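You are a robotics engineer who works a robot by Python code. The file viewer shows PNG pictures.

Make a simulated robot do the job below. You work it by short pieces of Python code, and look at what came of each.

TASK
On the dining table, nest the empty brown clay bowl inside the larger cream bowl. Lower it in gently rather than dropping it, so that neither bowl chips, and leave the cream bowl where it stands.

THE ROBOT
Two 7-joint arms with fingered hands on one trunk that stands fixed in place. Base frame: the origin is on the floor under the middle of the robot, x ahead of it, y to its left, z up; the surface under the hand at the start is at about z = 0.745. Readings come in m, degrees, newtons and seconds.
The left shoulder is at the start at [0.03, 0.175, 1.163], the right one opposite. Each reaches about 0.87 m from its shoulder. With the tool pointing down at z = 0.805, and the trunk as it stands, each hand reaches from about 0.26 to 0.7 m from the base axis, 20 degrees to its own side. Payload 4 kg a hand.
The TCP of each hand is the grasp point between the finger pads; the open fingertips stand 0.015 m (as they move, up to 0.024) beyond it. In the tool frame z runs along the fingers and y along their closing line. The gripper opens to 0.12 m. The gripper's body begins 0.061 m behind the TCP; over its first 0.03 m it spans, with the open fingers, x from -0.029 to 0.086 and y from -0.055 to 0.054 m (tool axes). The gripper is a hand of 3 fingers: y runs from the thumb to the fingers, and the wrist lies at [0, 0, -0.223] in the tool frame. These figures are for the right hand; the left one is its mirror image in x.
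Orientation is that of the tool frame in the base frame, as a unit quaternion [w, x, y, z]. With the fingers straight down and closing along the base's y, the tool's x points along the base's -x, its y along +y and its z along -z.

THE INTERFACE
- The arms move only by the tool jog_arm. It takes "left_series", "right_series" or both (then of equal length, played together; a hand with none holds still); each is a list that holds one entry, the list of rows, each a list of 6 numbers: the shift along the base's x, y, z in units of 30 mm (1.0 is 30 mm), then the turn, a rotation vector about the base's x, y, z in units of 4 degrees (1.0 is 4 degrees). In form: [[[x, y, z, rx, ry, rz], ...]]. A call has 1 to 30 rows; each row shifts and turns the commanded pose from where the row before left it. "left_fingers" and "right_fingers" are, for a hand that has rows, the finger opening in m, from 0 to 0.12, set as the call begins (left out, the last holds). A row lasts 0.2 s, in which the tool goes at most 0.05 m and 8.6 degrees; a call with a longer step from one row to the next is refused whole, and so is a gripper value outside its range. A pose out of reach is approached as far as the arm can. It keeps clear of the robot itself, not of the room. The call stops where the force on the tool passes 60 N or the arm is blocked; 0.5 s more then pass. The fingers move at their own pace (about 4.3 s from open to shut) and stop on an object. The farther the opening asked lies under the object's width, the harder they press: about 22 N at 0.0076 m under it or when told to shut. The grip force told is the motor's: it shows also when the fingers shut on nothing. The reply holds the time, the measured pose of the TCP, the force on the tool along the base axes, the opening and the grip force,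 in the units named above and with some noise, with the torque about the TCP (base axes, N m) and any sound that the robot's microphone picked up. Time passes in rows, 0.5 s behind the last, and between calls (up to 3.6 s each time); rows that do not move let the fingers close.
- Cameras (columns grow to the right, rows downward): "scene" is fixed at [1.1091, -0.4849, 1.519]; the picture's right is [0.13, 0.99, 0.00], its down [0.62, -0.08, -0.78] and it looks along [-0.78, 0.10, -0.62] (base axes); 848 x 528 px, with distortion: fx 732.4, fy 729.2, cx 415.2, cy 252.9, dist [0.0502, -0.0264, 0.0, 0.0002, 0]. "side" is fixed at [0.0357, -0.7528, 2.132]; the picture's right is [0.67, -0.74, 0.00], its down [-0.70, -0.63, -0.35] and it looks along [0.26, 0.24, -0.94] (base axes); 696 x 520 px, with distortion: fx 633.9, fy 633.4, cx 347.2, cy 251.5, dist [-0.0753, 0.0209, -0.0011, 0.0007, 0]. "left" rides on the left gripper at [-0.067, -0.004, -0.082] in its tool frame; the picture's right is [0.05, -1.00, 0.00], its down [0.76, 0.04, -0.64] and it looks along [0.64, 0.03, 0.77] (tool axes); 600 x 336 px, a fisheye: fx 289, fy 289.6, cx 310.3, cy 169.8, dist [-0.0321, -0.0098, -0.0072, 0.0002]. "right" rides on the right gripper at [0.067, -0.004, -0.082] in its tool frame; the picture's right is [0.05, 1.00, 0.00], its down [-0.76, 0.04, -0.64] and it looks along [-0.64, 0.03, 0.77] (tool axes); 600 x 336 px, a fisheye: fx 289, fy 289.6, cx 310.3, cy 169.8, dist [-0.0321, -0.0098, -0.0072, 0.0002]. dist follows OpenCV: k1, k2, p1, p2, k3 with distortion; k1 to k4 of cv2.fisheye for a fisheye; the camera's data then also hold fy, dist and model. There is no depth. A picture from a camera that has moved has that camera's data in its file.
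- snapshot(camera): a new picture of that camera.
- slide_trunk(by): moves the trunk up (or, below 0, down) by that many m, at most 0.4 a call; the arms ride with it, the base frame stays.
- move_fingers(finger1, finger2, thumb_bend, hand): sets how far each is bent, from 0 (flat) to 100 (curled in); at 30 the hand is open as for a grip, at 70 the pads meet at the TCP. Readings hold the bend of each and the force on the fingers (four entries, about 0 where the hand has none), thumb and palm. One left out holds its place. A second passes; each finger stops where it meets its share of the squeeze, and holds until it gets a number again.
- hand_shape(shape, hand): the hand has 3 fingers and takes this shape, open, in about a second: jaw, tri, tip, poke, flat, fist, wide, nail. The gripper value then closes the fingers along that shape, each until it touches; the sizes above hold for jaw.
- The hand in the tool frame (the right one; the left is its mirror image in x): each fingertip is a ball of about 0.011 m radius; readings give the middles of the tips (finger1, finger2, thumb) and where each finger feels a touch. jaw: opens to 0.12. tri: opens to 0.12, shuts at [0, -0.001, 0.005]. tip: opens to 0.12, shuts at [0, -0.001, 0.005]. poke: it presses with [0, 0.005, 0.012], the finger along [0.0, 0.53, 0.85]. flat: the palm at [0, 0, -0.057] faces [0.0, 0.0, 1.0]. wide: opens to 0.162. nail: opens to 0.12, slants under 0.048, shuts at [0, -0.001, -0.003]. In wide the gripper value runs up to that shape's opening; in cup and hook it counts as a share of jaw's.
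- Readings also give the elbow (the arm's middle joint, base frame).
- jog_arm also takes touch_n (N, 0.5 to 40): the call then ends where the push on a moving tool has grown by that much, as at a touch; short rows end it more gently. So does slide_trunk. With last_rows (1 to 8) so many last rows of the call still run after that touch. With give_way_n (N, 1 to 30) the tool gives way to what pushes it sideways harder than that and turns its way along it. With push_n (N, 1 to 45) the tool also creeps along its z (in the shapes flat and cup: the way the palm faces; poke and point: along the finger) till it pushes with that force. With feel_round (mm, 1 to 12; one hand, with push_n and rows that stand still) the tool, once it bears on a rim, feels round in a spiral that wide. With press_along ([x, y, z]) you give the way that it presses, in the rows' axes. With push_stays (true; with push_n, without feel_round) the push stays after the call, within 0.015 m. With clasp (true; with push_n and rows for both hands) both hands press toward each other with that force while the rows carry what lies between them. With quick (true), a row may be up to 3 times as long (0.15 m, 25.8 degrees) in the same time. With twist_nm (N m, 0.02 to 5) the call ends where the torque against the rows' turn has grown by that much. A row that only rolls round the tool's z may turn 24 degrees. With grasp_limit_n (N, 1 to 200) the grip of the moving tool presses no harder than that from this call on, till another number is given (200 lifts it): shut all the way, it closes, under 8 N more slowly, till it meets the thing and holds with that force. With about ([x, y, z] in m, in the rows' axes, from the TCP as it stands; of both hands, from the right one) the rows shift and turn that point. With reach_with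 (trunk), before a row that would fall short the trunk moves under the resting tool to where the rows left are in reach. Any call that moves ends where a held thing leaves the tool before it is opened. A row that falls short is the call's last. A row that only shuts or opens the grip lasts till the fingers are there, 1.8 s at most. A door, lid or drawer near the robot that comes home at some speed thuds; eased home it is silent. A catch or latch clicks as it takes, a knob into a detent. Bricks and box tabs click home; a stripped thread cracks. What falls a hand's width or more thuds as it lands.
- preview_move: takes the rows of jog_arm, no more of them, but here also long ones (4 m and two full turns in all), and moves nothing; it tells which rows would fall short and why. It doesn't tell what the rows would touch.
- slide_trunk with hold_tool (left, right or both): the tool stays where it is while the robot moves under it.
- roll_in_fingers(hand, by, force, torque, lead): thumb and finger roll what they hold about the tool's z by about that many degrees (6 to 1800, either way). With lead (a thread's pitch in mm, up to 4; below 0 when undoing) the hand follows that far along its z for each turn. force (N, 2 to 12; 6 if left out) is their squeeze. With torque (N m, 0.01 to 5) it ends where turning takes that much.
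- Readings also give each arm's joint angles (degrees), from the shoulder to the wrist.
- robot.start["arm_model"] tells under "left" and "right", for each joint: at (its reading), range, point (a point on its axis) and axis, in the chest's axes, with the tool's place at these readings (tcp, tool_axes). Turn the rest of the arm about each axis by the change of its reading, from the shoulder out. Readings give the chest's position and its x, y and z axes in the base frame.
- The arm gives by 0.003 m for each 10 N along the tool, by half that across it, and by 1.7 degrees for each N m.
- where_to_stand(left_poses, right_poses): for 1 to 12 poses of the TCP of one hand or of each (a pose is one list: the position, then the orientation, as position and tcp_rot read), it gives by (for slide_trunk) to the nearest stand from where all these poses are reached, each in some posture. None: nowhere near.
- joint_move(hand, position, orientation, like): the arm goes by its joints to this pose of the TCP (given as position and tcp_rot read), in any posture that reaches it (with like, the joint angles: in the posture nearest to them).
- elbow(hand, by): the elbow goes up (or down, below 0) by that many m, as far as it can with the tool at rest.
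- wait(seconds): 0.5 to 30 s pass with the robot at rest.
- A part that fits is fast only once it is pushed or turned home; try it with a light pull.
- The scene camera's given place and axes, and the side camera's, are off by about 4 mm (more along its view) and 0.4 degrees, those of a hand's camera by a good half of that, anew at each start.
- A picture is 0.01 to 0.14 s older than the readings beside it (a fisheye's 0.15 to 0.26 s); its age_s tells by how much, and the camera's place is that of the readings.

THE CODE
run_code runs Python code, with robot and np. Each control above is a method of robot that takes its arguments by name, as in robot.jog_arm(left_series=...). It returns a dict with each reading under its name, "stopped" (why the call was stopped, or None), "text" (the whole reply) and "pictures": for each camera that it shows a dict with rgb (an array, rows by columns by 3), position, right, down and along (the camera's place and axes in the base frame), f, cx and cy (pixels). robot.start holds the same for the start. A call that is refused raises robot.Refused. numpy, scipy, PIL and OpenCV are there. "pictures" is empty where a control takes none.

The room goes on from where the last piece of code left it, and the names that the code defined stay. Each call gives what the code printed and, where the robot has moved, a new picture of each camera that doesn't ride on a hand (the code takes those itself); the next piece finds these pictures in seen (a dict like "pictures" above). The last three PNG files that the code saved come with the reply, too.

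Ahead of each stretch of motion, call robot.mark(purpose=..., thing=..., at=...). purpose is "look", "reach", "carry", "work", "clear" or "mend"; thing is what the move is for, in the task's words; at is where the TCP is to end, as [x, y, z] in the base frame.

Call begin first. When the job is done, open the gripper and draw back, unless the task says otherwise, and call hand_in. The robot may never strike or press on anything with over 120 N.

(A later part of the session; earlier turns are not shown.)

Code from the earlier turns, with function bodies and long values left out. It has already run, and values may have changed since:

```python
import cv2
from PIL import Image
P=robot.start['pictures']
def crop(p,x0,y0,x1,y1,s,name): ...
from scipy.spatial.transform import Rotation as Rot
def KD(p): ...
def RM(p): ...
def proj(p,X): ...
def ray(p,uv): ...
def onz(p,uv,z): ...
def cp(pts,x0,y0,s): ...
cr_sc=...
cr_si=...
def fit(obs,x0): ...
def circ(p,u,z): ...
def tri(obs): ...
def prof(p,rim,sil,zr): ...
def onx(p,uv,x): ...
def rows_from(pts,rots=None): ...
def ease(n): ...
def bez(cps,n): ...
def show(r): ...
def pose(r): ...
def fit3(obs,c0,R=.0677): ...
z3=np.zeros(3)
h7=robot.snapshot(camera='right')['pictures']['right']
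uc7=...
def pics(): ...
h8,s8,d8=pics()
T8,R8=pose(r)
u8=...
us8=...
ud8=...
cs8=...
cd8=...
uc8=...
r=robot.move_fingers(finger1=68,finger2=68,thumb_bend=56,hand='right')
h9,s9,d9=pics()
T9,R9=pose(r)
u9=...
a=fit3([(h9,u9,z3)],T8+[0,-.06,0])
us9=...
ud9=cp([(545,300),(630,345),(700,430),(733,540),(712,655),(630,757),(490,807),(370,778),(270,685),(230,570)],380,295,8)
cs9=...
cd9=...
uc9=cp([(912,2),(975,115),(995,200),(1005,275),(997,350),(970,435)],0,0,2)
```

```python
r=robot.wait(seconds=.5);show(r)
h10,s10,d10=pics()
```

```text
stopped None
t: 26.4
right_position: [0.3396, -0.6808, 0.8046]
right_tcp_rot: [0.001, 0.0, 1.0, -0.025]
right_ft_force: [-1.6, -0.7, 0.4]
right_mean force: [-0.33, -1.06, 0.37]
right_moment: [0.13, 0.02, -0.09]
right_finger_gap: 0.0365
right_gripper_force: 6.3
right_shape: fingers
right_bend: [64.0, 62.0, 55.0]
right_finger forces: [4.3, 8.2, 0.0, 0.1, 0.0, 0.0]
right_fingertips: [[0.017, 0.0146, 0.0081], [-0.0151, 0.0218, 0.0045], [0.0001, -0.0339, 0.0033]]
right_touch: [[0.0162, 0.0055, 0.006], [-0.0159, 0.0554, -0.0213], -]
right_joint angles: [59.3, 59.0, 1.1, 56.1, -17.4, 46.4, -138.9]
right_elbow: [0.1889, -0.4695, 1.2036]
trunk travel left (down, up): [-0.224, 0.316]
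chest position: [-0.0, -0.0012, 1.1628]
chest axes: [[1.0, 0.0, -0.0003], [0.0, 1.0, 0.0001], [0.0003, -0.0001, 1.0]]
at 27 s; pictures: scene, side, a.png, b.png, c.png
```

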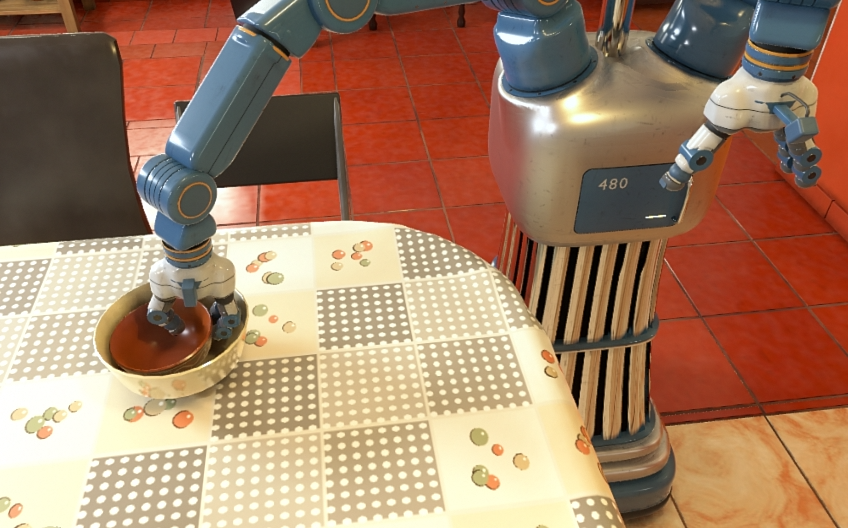

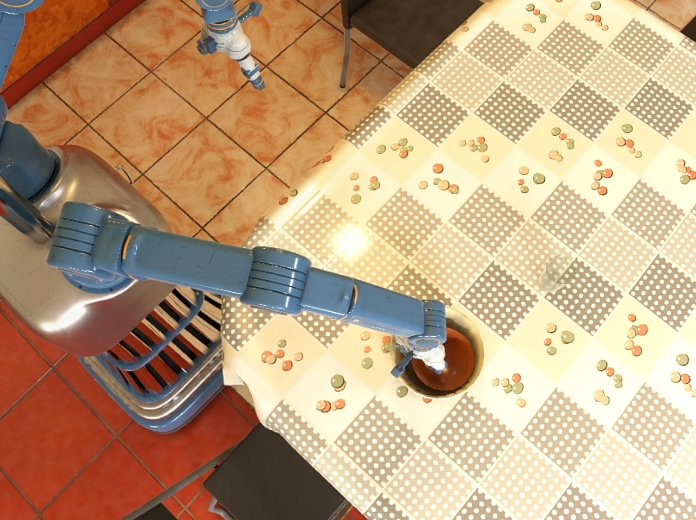

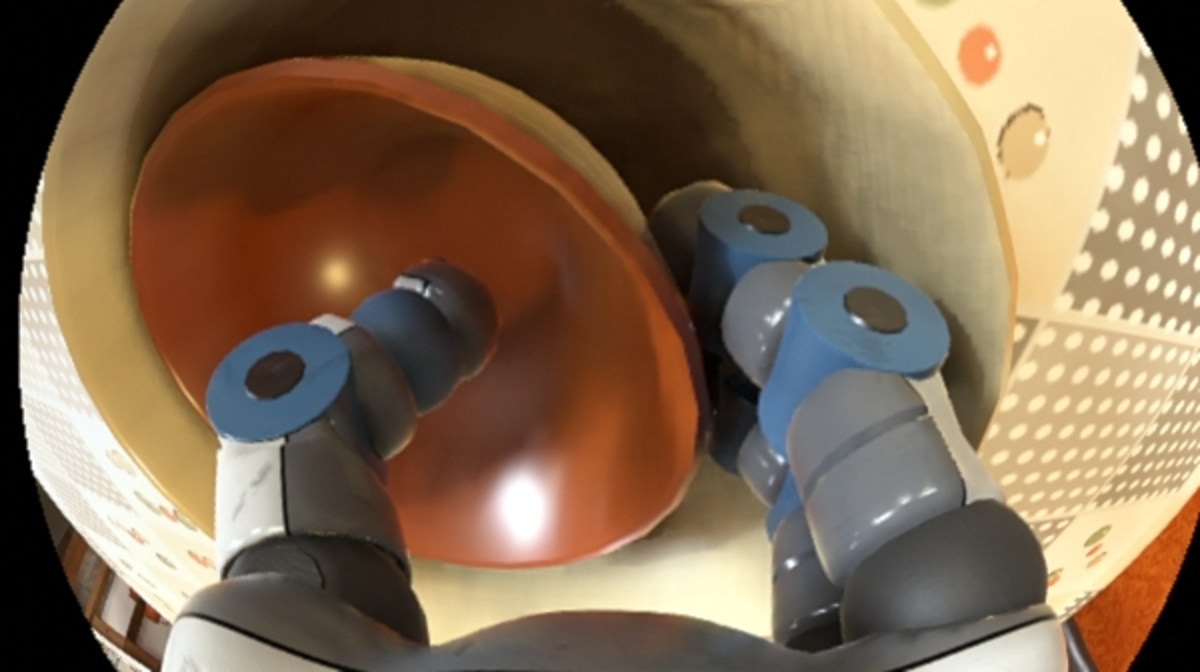

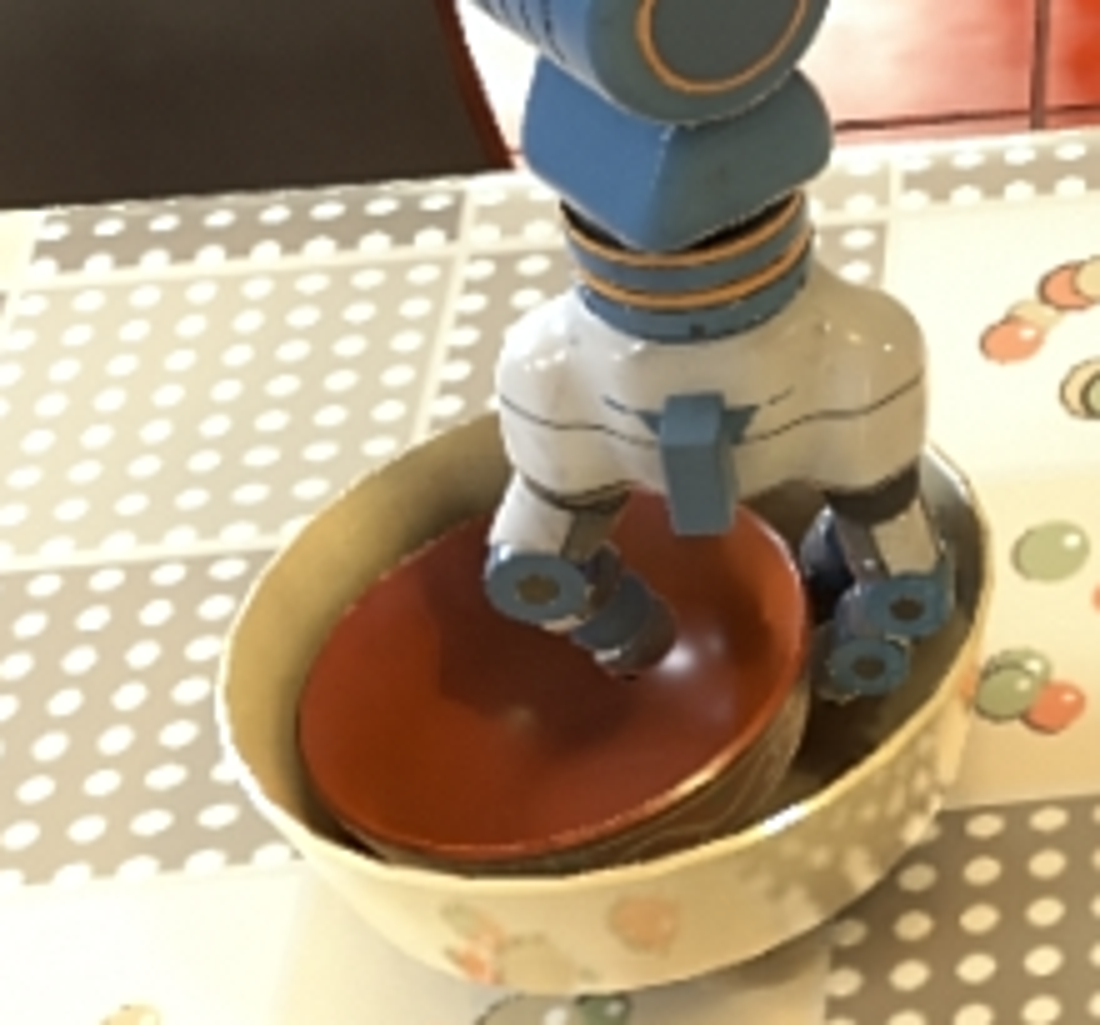

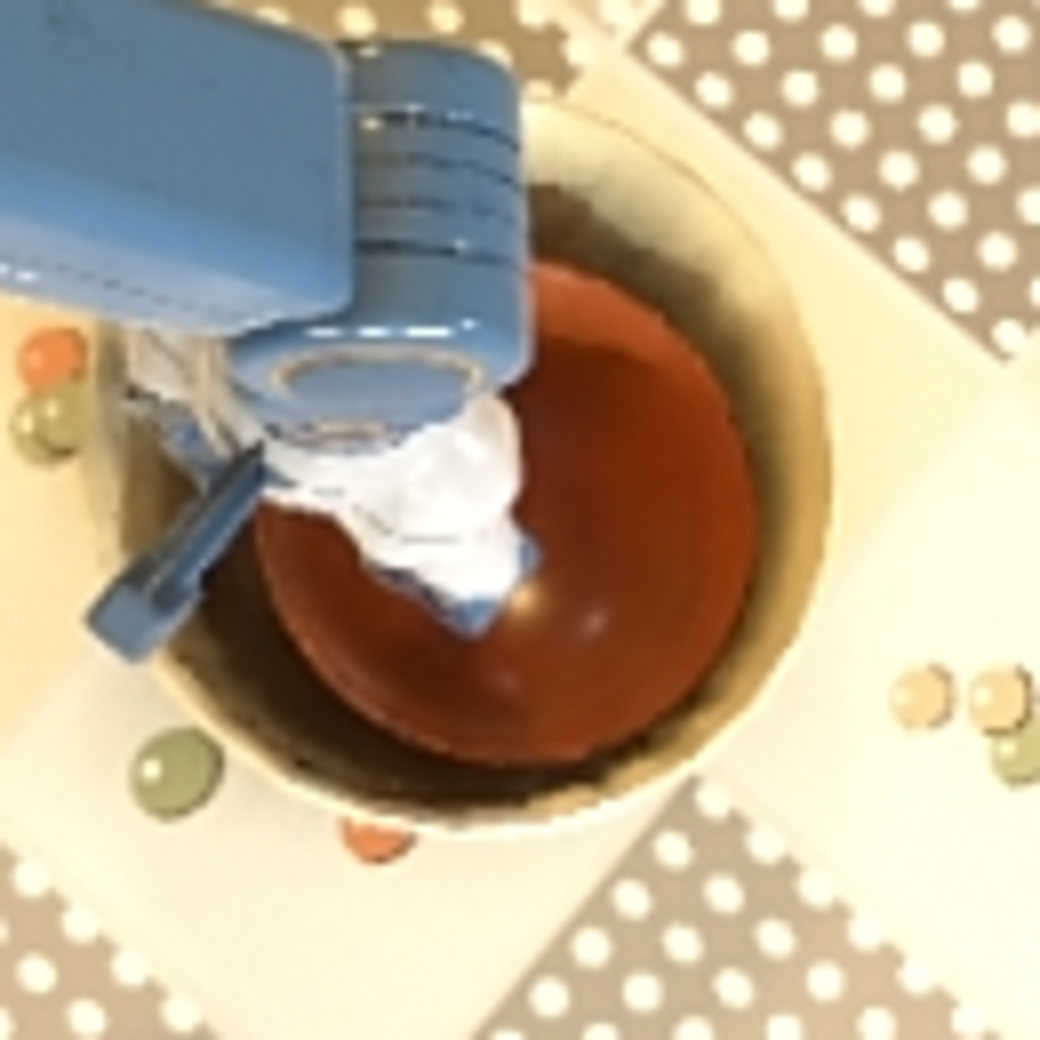

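```python
T10,R10=pose(r)
robot.mark(purpose='mend',thing='cream bowl',at=(T10+[0,.001,.002]).tolist())
r=robot.jog_arm(right_series=[[[0,.0004/.03,.0012/.03,3.7/4,0,0]]*3],about=[0,.015,-.007]);show(r)
ff=r['right_finger forces']
if ff[0]+ff[1]<4:
    t,_=pose(r)
    robot.mark(purpose='clear',thing='brown clay bowl',at=(t+[0,.016,.065]).tolist())
    r=robot.jog_arm(right_series=rows_from(bez([t,t+[0,.016,.065]],12)));show(r)
h11,s11,d11=pics()
```

```text
stopped stopped in row 3 (right hand): the held thing left the tool; the commanded pose is now the measured one
t: 27.9
right_position: [0.3403, -0.6801, 0.8049]
right_tcp_rot: [0.001, -0.001, 0.998, 0.064]
right_ft_force: [-0.3, -0.3, -0.3]
right_moment: [0.01, -0.03, 0.03]
right_finger_gap: 0.0388
right_gripper_force: 0.3
right_shape: fingers
right_bend: [64.0, 61.0, 55.0]
right_finger forces: [0.0, 0.7, 0.0, 0.0, 0.0, 0.0]
right_fingertips: [[0.0191, 0.0159, 0.0063], [-0.015, 0.0255, 0.0039], [0.0001, -0.0339, 0.0033]]
right_touch: [-, [-0.0181, 0.0168, -0.0001], -]
right_joint angles: [62.3, 67.9, 6.1, 35.7, -13.0, 65.8, -146.4]
right_elbow: [0.184, -0.4739, 1.1542]
right joints allow a turn about the tool's z of: [330.0, -30.0]
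trunk travel left (down, up): [-0.224, 0.316]
chest position: [0.0004, -0.0014, 1.1628]
chest axes: [[1.0, 0.0, -0.0006], [0.0, 1.0, 0.0003], [0.0006, -0.0003, 1.0]]
stopped in row 3 (right hand): the held thing left the tool; the commanded pose is now the measured one
stopped None
t: 30.7
right_position: [0.3397, -0.6634, 0.8711]
right_tcp_rot: [0.001, 0.0, 0.998, 0.063]
right_ft_force: [0.0, 0.1, -0.3]
right_moment: [0.02, -0.02, 0.02]
right_finger_gap: 0.0342
right_gripper_force: 0.0
right_shape: fingers
right_bend: [67.0, 59.0, 56.0]
right_finger forces: [0.1, 0.0, 0.0, 0.1, 0.1, 0.0]
right_fingertips: [[0.015, 0.0132, 0.0063], [-0.0168, 0.0283, 0.0023], [-0.0002, -0.0327, 0.0026]]
right_joint angles: [61.4, 54.5, 6.2, 52.3, -13.0, 62.8, -143.5]
right_elbow: [0.1731, -0.4709, 1.2297]
right joints allow a turn about the tool's z of: [340.0, -30.0]
trunk travel left (down, up): [-0.224, 0.316]
chest position: [0.0001, -0.0012, 1.1628]
chest axes: [[1.0, 0.0, -0.0003], [0.0, 1.0, 0.0001], [0.0003, -0.0001, 1.0]]
at 31 s; pictures: scene, side, a.png, b.png, c.png
```

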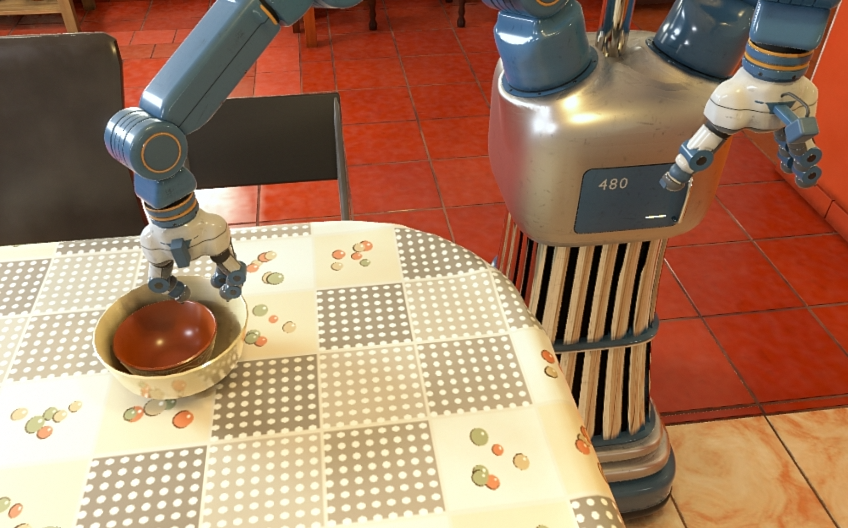

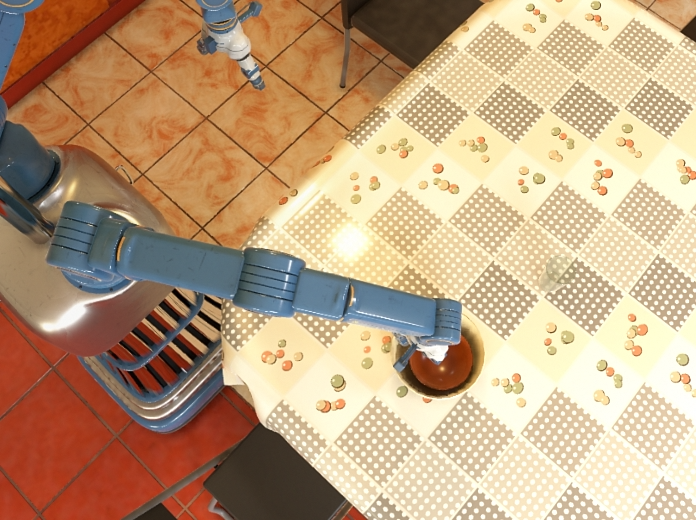

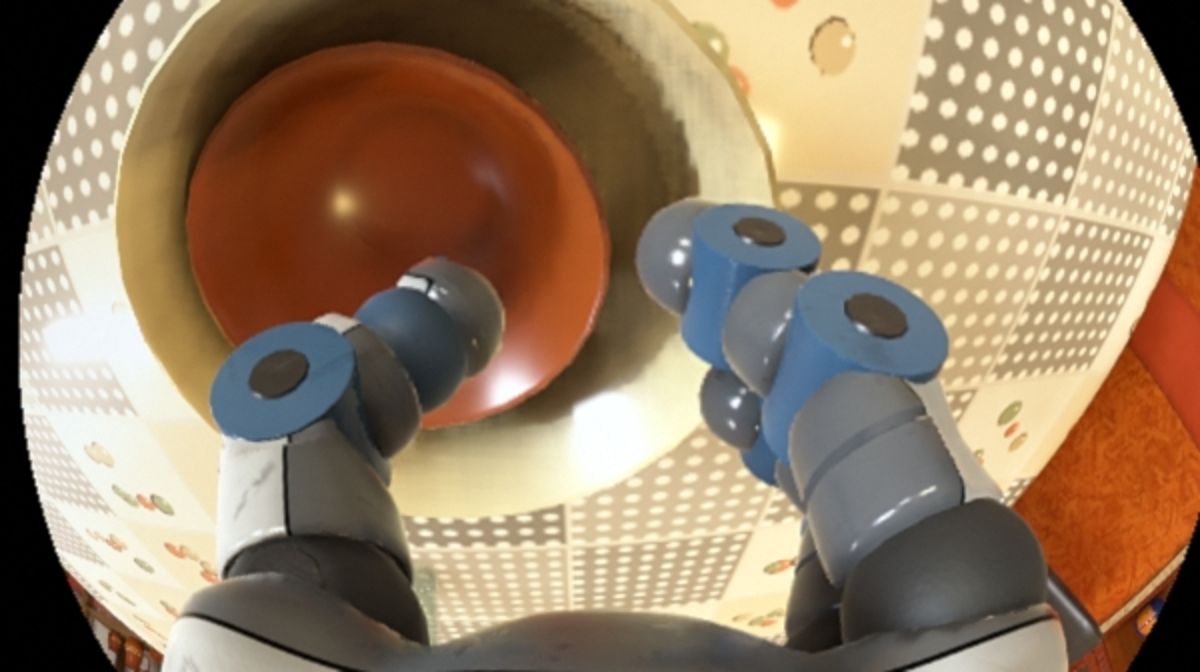

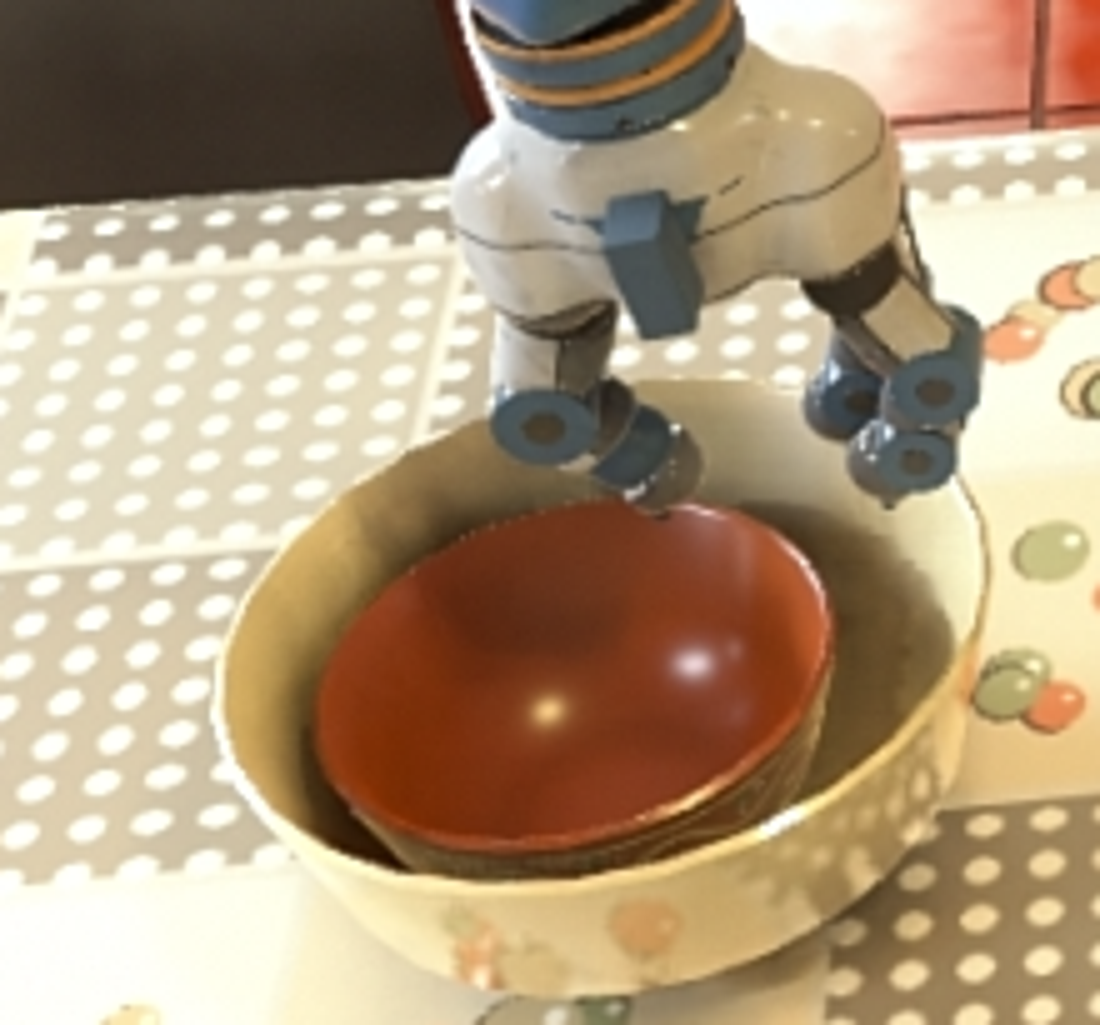

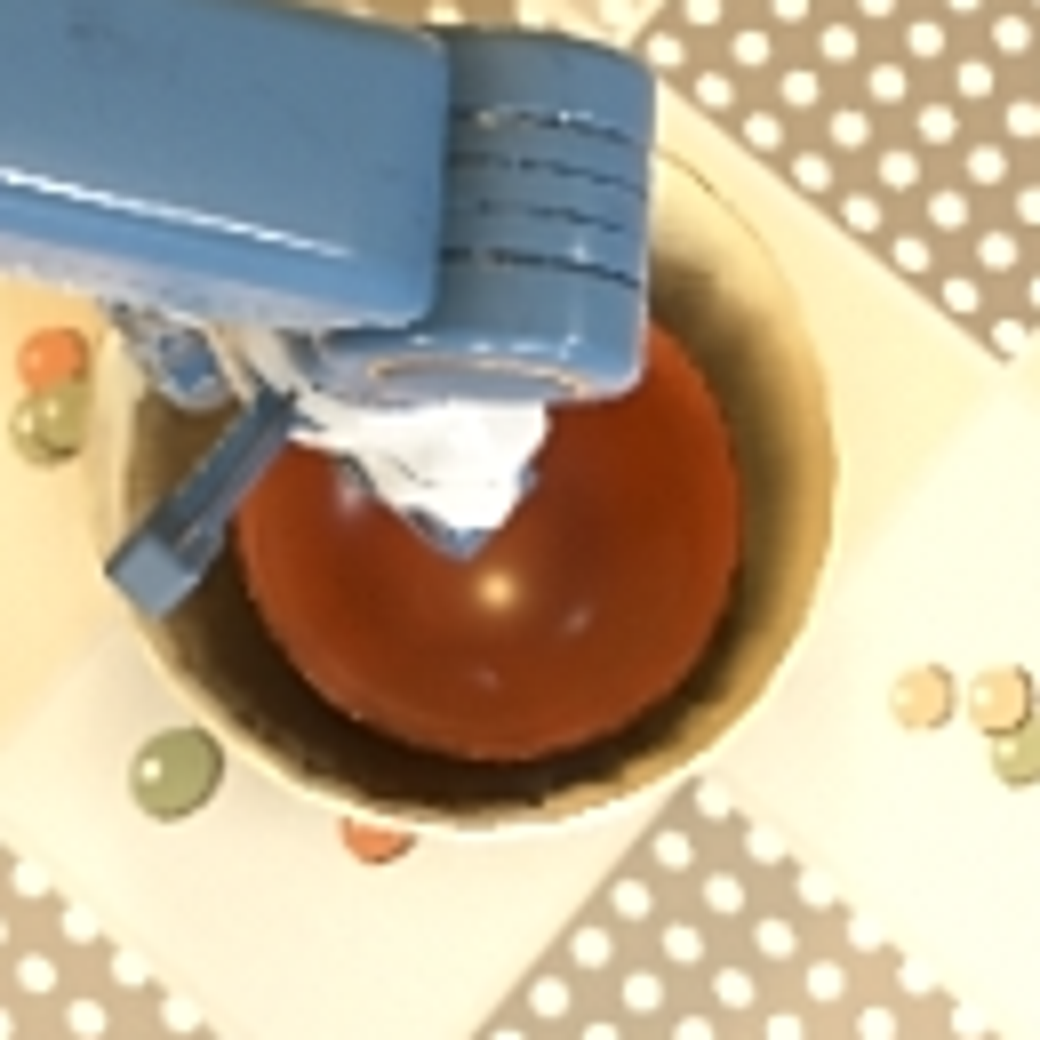

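```python
T11,R11=pose(r)
cs11=cp([(213,705),(232,620),(290,537),(385,462),(485,415),(650,378),(780,383),(965,480),(991,560),(968,645),(905,730),(800,817),(670,869),(510,895),(380,879),(295,838),(237,775)],50,200,5)
cd11=cp([(670,155),(760,237),(820,350),(839,470),(808,615),(725,738),(600,815),(465,838),(340,815),(225,748),(135,640),(83,490)],380,295,8)
cn=fit3([(s11,cs11,z3),(d11,cd11,z3)],[.34,-.73,.83],R=.099);print('cream now',cn)
print(circ(s11,cs11,.833)-circ(P['scene'],cr_sc,.833),circ(d11,cd11,.833)-circ(P['side'],cr_si,.833))
ch11=cp([(210,2),(155,68),(125,135),(114,215),(125,295),(160,365),(210,422),(420,517),(500,516),(590,497),(690,437),(778,190),(760,125),(722,65),(665,2)],0,0,2)
print('cream hand',fit3([(h11,ch11,z3)],[.36,-.71,.83],R=.099),circ(h11,ch11,.831))
bh11=cp([(186,215),(200,155),(240,98),(310,55),(390,42),(470,60),(545,110),(592,180),(611,255),(595,325),(550,382),(490,417),(430,429),(232,345),(198,280)],0,0,2)
print('brown hand',fit3([(h11,bh11,z3)],[.36,-.71,.81]))
```

```text
cream now (array([ 0.35813386, -0.71327227,  0.83378737]), array([0.03053767, 0.1756329 ]), np.float64(0.0007564783909256238))
[1.85229865e-02 1.64242992e-02 6.02573115e-05] [0.01926528 0.01889181 0.00081409]
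cream hand (array([ 0.36465214, -0.71329481,  0.83223132]), array([0.87876375, 0.48423602]), np.float64(0.0004684698944974732)) [ 0.36495555 -0.71268444  0.09950075]
brown hand (array([ 0.36315408, -0.72585927,  0.81309059]), array([ 0.59022014, -0.22867712]), np.float64(0.00031844327283672274))
at 31 s; pictures: none, as the robot has not moved
```

```python
cc=np.array([.362,-.7135,0]);e=np.array([.019,.0175,0]);disp=np.linalg.norm(e);e/=disp
az=np.degrees(np.arctan2(e[1],e[0]))
R0=np.diag([-1.,1,-1])
Rp=(Rot.from_euler('z',az-90,degrees=True)*Rot.from_euler('x',-9,degrees=True)).as_matrix()@R0
ball=np.array([0,.047,.005])
Tp=cc+e*.117+[0,0,.801]-Rp@ball
print(Tp,'thumb',Tp+Rp@[0,-.05,.003]-cc)
rv=np.degrees(Rot.from_matrix(Rp@R11.T).as_rotvec())
n=17
up=np.r_[Tp[:2],.885]
path=bez([T11,up,up,np.r_[Tp[:2],.87],np.r_[Tp[:2],.85],Tp],n)
fr=np.r_[ease(10),np.ones(n-10)]
rows=rows_from(path,fr[:,None]*rv)
for p_,f_ in zip(path,fr):
    R_=Rot.from_rotvec(np.radians(rv*f_)).as_matrix()@R11
    print([ (round(float(np.linalg.norm((p_+R_@b-cc)[:2])),3),round(float((p_+R_@b)[2]),3)) for b in ([.015,.047,.005],[-.015,.047,.005],[0,-.05,.003])])
print(np.linalg.norm(np.array(rows[0])[:,3:],axis=1).max()*4)
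print(robot.preview_move(right_series=[rows[0]+[[*(-e*.042/.03),0,0,0]]])['text'])
```

```text
[ 0.4144891  -0.66515477  0.81329086] thumb [0.01581944 0.01457054 0.81814952]
[(0.104, 0.872), (0.098, 0.872), (0.022, 0.862)]
[(0.104, 0.872), (0.097, 0.872), (0.022, 0.862)]
[(0.102, 0.872), (0.096, 0.872), (0.022, 0.864)]
[(0.101, 0.872), (0.094, 0.871), (0.02, 0.867)]
[(0.099, 0.871), (0.094, 0.87), (0.018, 0.87)]
[(0.099, 0.871), (0.094, 0.87), (0.015, 0.874)]
[(0.101, 0.871), (0.097, 0.87), (0.012, 0.878)]
[(0.104, 0.87), (0.102, 0.869), (0.01, 0.881)]
[(0.11, 0.869), (0.109, 0.868), (0.013, 0.883)]
[(0.116, 0.863), (0.115, 0.863), (0.019, 0.879)]
[(0.118, 0.851), (0.117, 0.851), (0.021, 0.868)]
[(0.118, 0.84), (0.118, 0.84), (0.021, 0.857)]
[(0.118, 0.829), (0.118, 0.829), (0.021, 0.846)]
[(0.118, 0.82), (0.118, 0.82), (0.022, 0.837)]
[(0.118, 0.812), (0.118, 0.812), (0.022, 0.829)]
[(0.118, 0.806), (0.118, 0.806), (0.022, 0.823)]
[(0.118, 0.802), (0.118, 0.802), (0.022, 0.819)]
[(0.118, 0.801), (0.118, 0.801), (0.022, 0.818)]
7.387036483022374
every row is in reach
right fingertips at the last pose, as now bent (base frame): [[0.382, -0.675, 0.805], [0.416, -0.688, 0.806], [0.359, -0.717, 0.815]]
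at 31 s; pictures: scene, side
```

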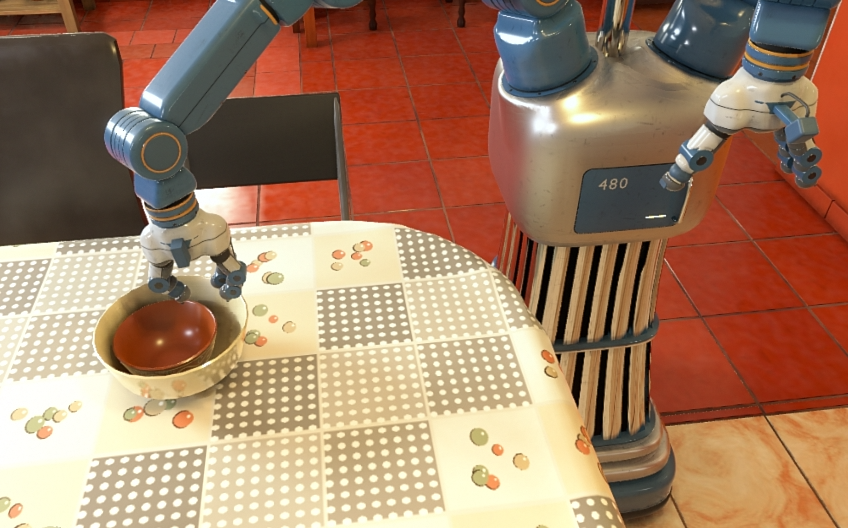

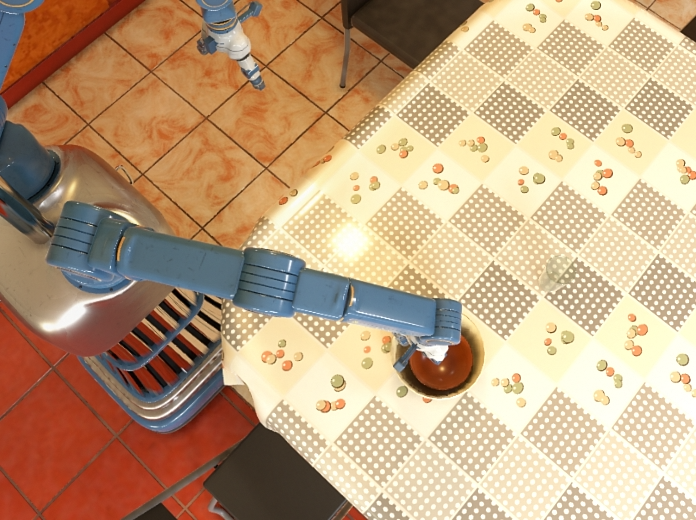

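```python
n=22
path=bez([T11,up,up,np.r_[Tp[:2],.87],np.r_[Tp[:2],.85],Tp],n)
fr=np.r_[ease(13),np.ones(n-13)]
robot.mark(purpose='mend',thing='cream bowl',at=Tp.tolist())
r=robot.jog_arm(right_series=rows_from(path,fr[:,None]*rv),right_fingers=.075);show(r)
t,R_=pose(r);tips=t+np.array(r['right_fingertips'])@R_.T
print(tips,np.linalg.norm((tips-cc)[:,:2],axis=1))
h12,s12,d12=pics()
```

```text
stopped None
t: 35.3
right_position: [0.4131, -0.666, 0.8127]
right_tcp_rot: [-0.034, 0.4, 0.913, -0.072]
right_ft_force: [-0.3, -0.1, 0.3]
right_moment: [0.03, 0.05, -0.02]
right_finger_gap: 0.0746
right_gripper_force: 0.0
right_shape: jaw
right_bend: [45.0, 45.0, 45.0]
right_finger forces: [0.0, 0.1, 0.0, 0.0, 0.1, 0.0]
right_fingertips: [[0.0147, 0.048, 0.005], [-0.0151, 0.0476, 0.0053], [0.0004, -0.0483, 0.003]]
right_joint angles: [46.9, 71.5, -10.7, 31.7, -13.3, 62.2, -85.7]
right_elbow: [0.2473, -0.4287, 1.1473]
right joints allow a turn about the tool's z of: [270.0, -90.0]
trunk travel left (down, up): [-0.224, 0.316]
chest position: [0.0002, -0.0013, 1.1628]
chest axes: [[1.0, 0.0, -0.0005], [0.0, 1.0, 0.0001], [0.0005, -0.0001, 1.0]]
[[ 0.4373673  -0.62357068  0.80021238]
 [ 0.4572354  -0.64578362  0.79984602]
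 [ 0.37742482 -0.69836047  0.81740439]] [0.11733505 0.11685585 0.0216132 ]
at 35 s; pictures: scene, side, a.png, b.png, c.png
```

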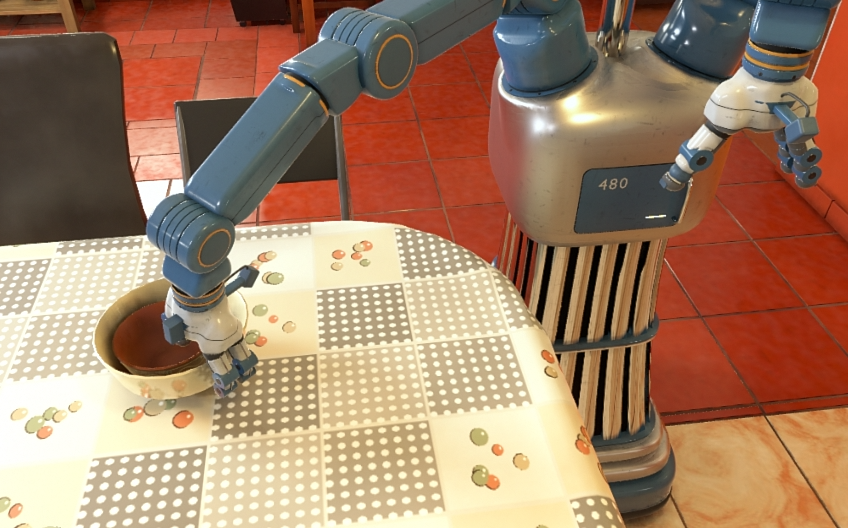

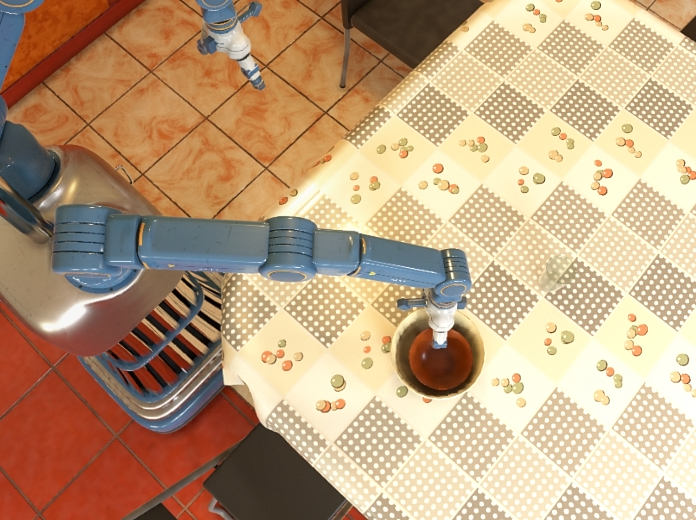

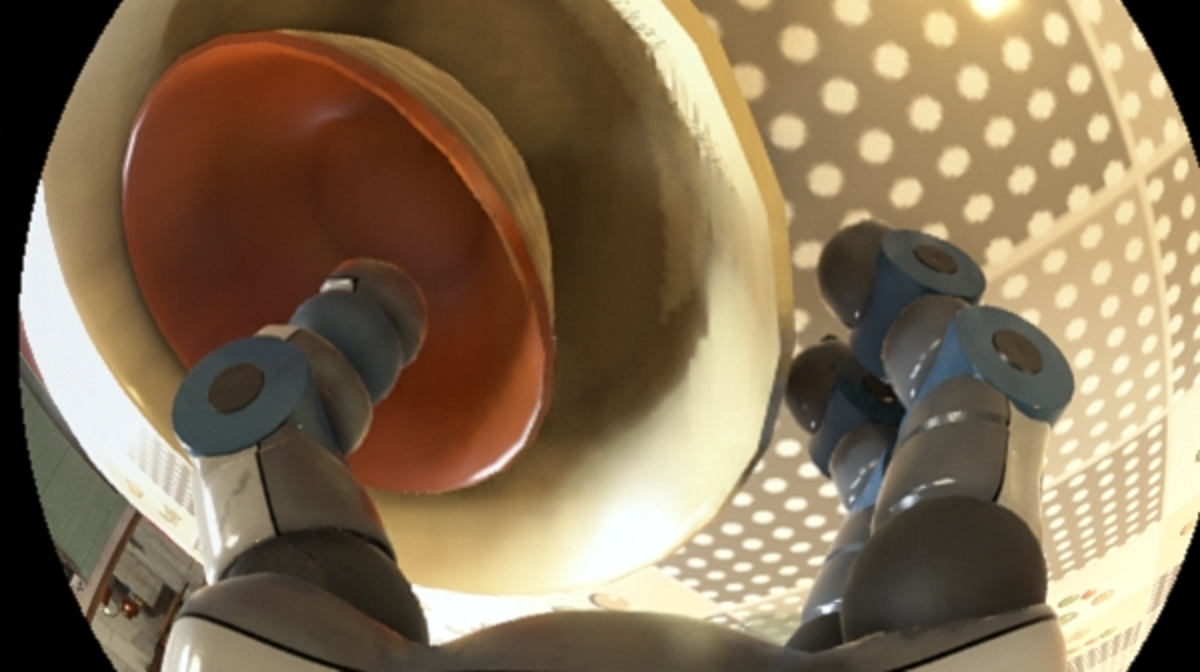

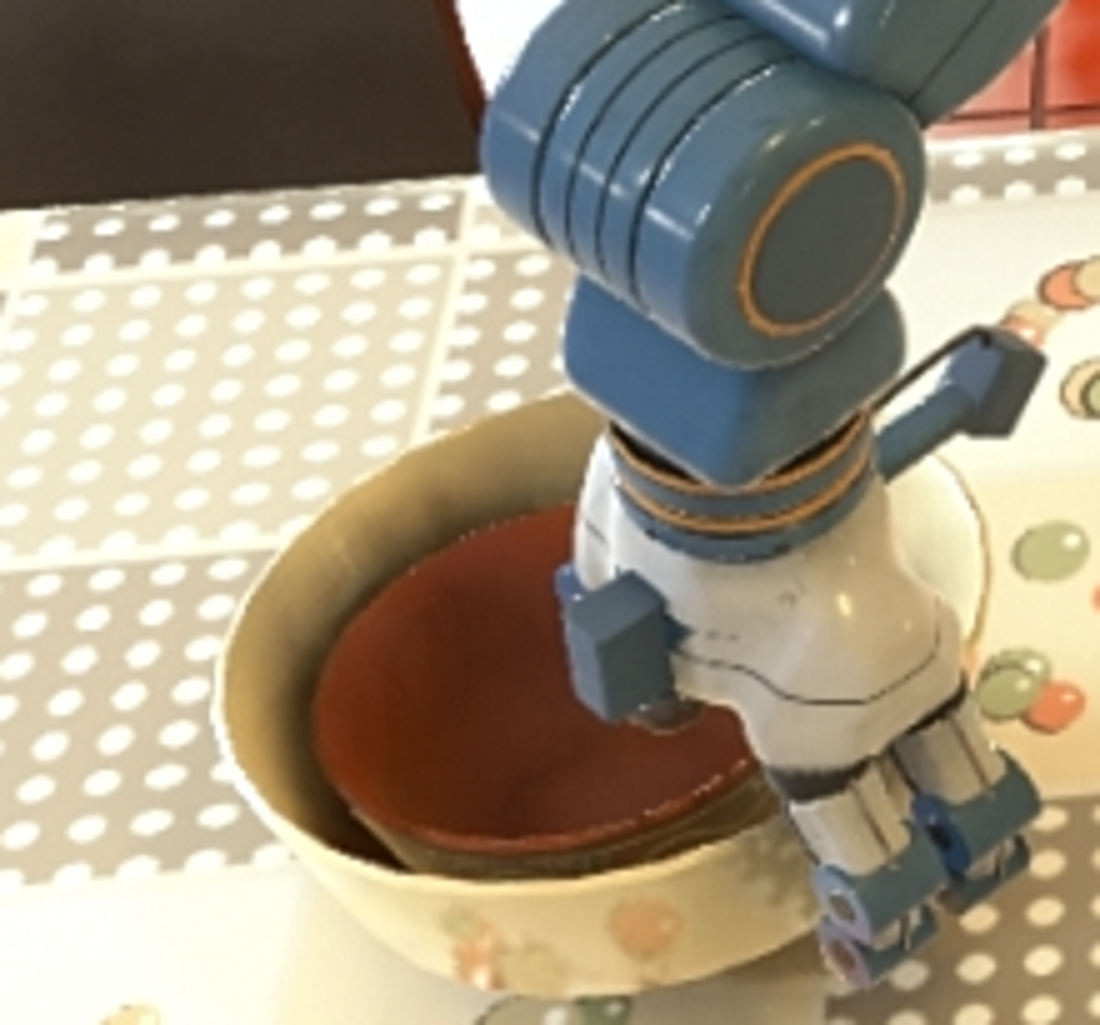

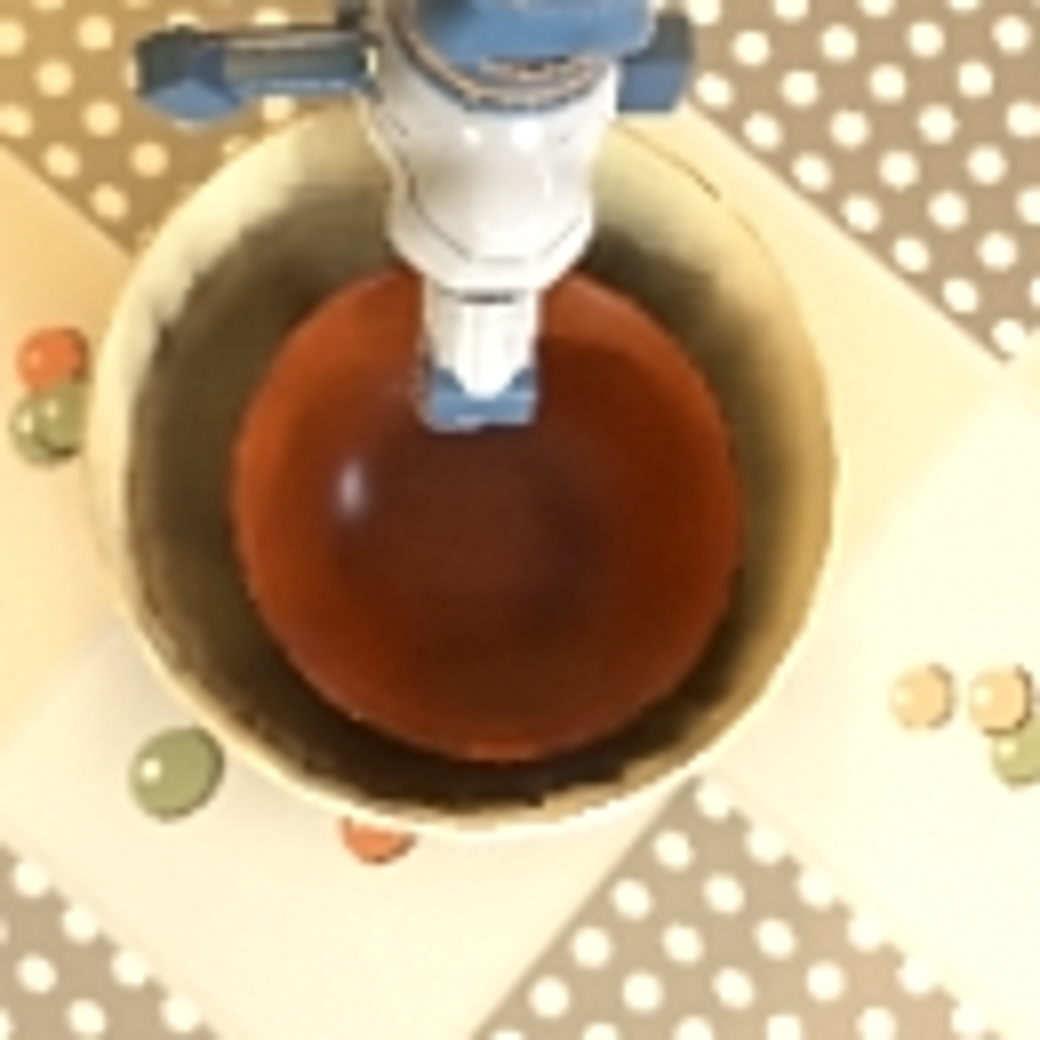

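```python
robot.mark(purpose='mend',thing='cream bowl',at=(t-e*.041).tolist())
r=robot.jog_arm(right_series=[[[*(-e*.041/16/.03),0,0,0]]*16],touch_n=15);show(r)
h13,s13,d13=pics()
def overlay(p,pts,x0,y0,x1,y1,s,name):
    im=np.array(Image.fromarray(p['rgb']).crop((x0,y0,x1,y1)).resize(((x1-x0)*s,(y1-y0)*s),Image.BICUBIC))
    for u in (pts-[x0,y0]+.5)*s: cv2.circle(im,(int(u[0]),int(u[1])),4,(0,0,255),-1)
    Image.fromarray(im).save(name)
overlay(s13,cr_sc,50,200,270,405,5,'b.png');overlay(d13,cr_si,380,295,510,425,8,'c.png')
```

```text
stopped None
t: 39.0
right_position: [0.3853, -0.6923, 0.8121]
right_tcp_rot: [-0.033, 0.402, 0.912, -0.071]
right_ft_force: [0.4, 1.3, -1.9]
right_moment: [-0.05, 0.03, -0.02]
right_finger_gap: 0.0745
right_gripper_force: 0.1
right_shape: jaw
right_bend: [46.0, 45.0, 45.0]
right_finger forces: [1.7, 0.1, 0.1, 0.0, 0.0, 0.0]
right_fingertips: [[0.0152, 0.0471, 0.0052], [-0.0151, 0.0476, 0.0053], [0.0004, -0.0483, 0.003]]
right_touch: [[0.0125, 0.0389, 0.0036], -, -]
right_joint angles: [50.8, 71.7, -10.0, 29.6, -12.9, 62.7, -89.6]
right_elbow: [0.2302, -0.4411, 1.1395]
right joints allow a turn about the tool's z of: [270.0, -90.0]
trunk travel left (down, up): [-0.224, 0.316]
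chest position: [0.0004, -0.0012, 1.1628]
chest axes: [[1.0, 0.0, -0.0006], [0.0, 1.0, 0.0001], [0.0006, -0.0001, 1.0]]
at 39 s; pictures: scene, side, a.png, b.png, c.png
```

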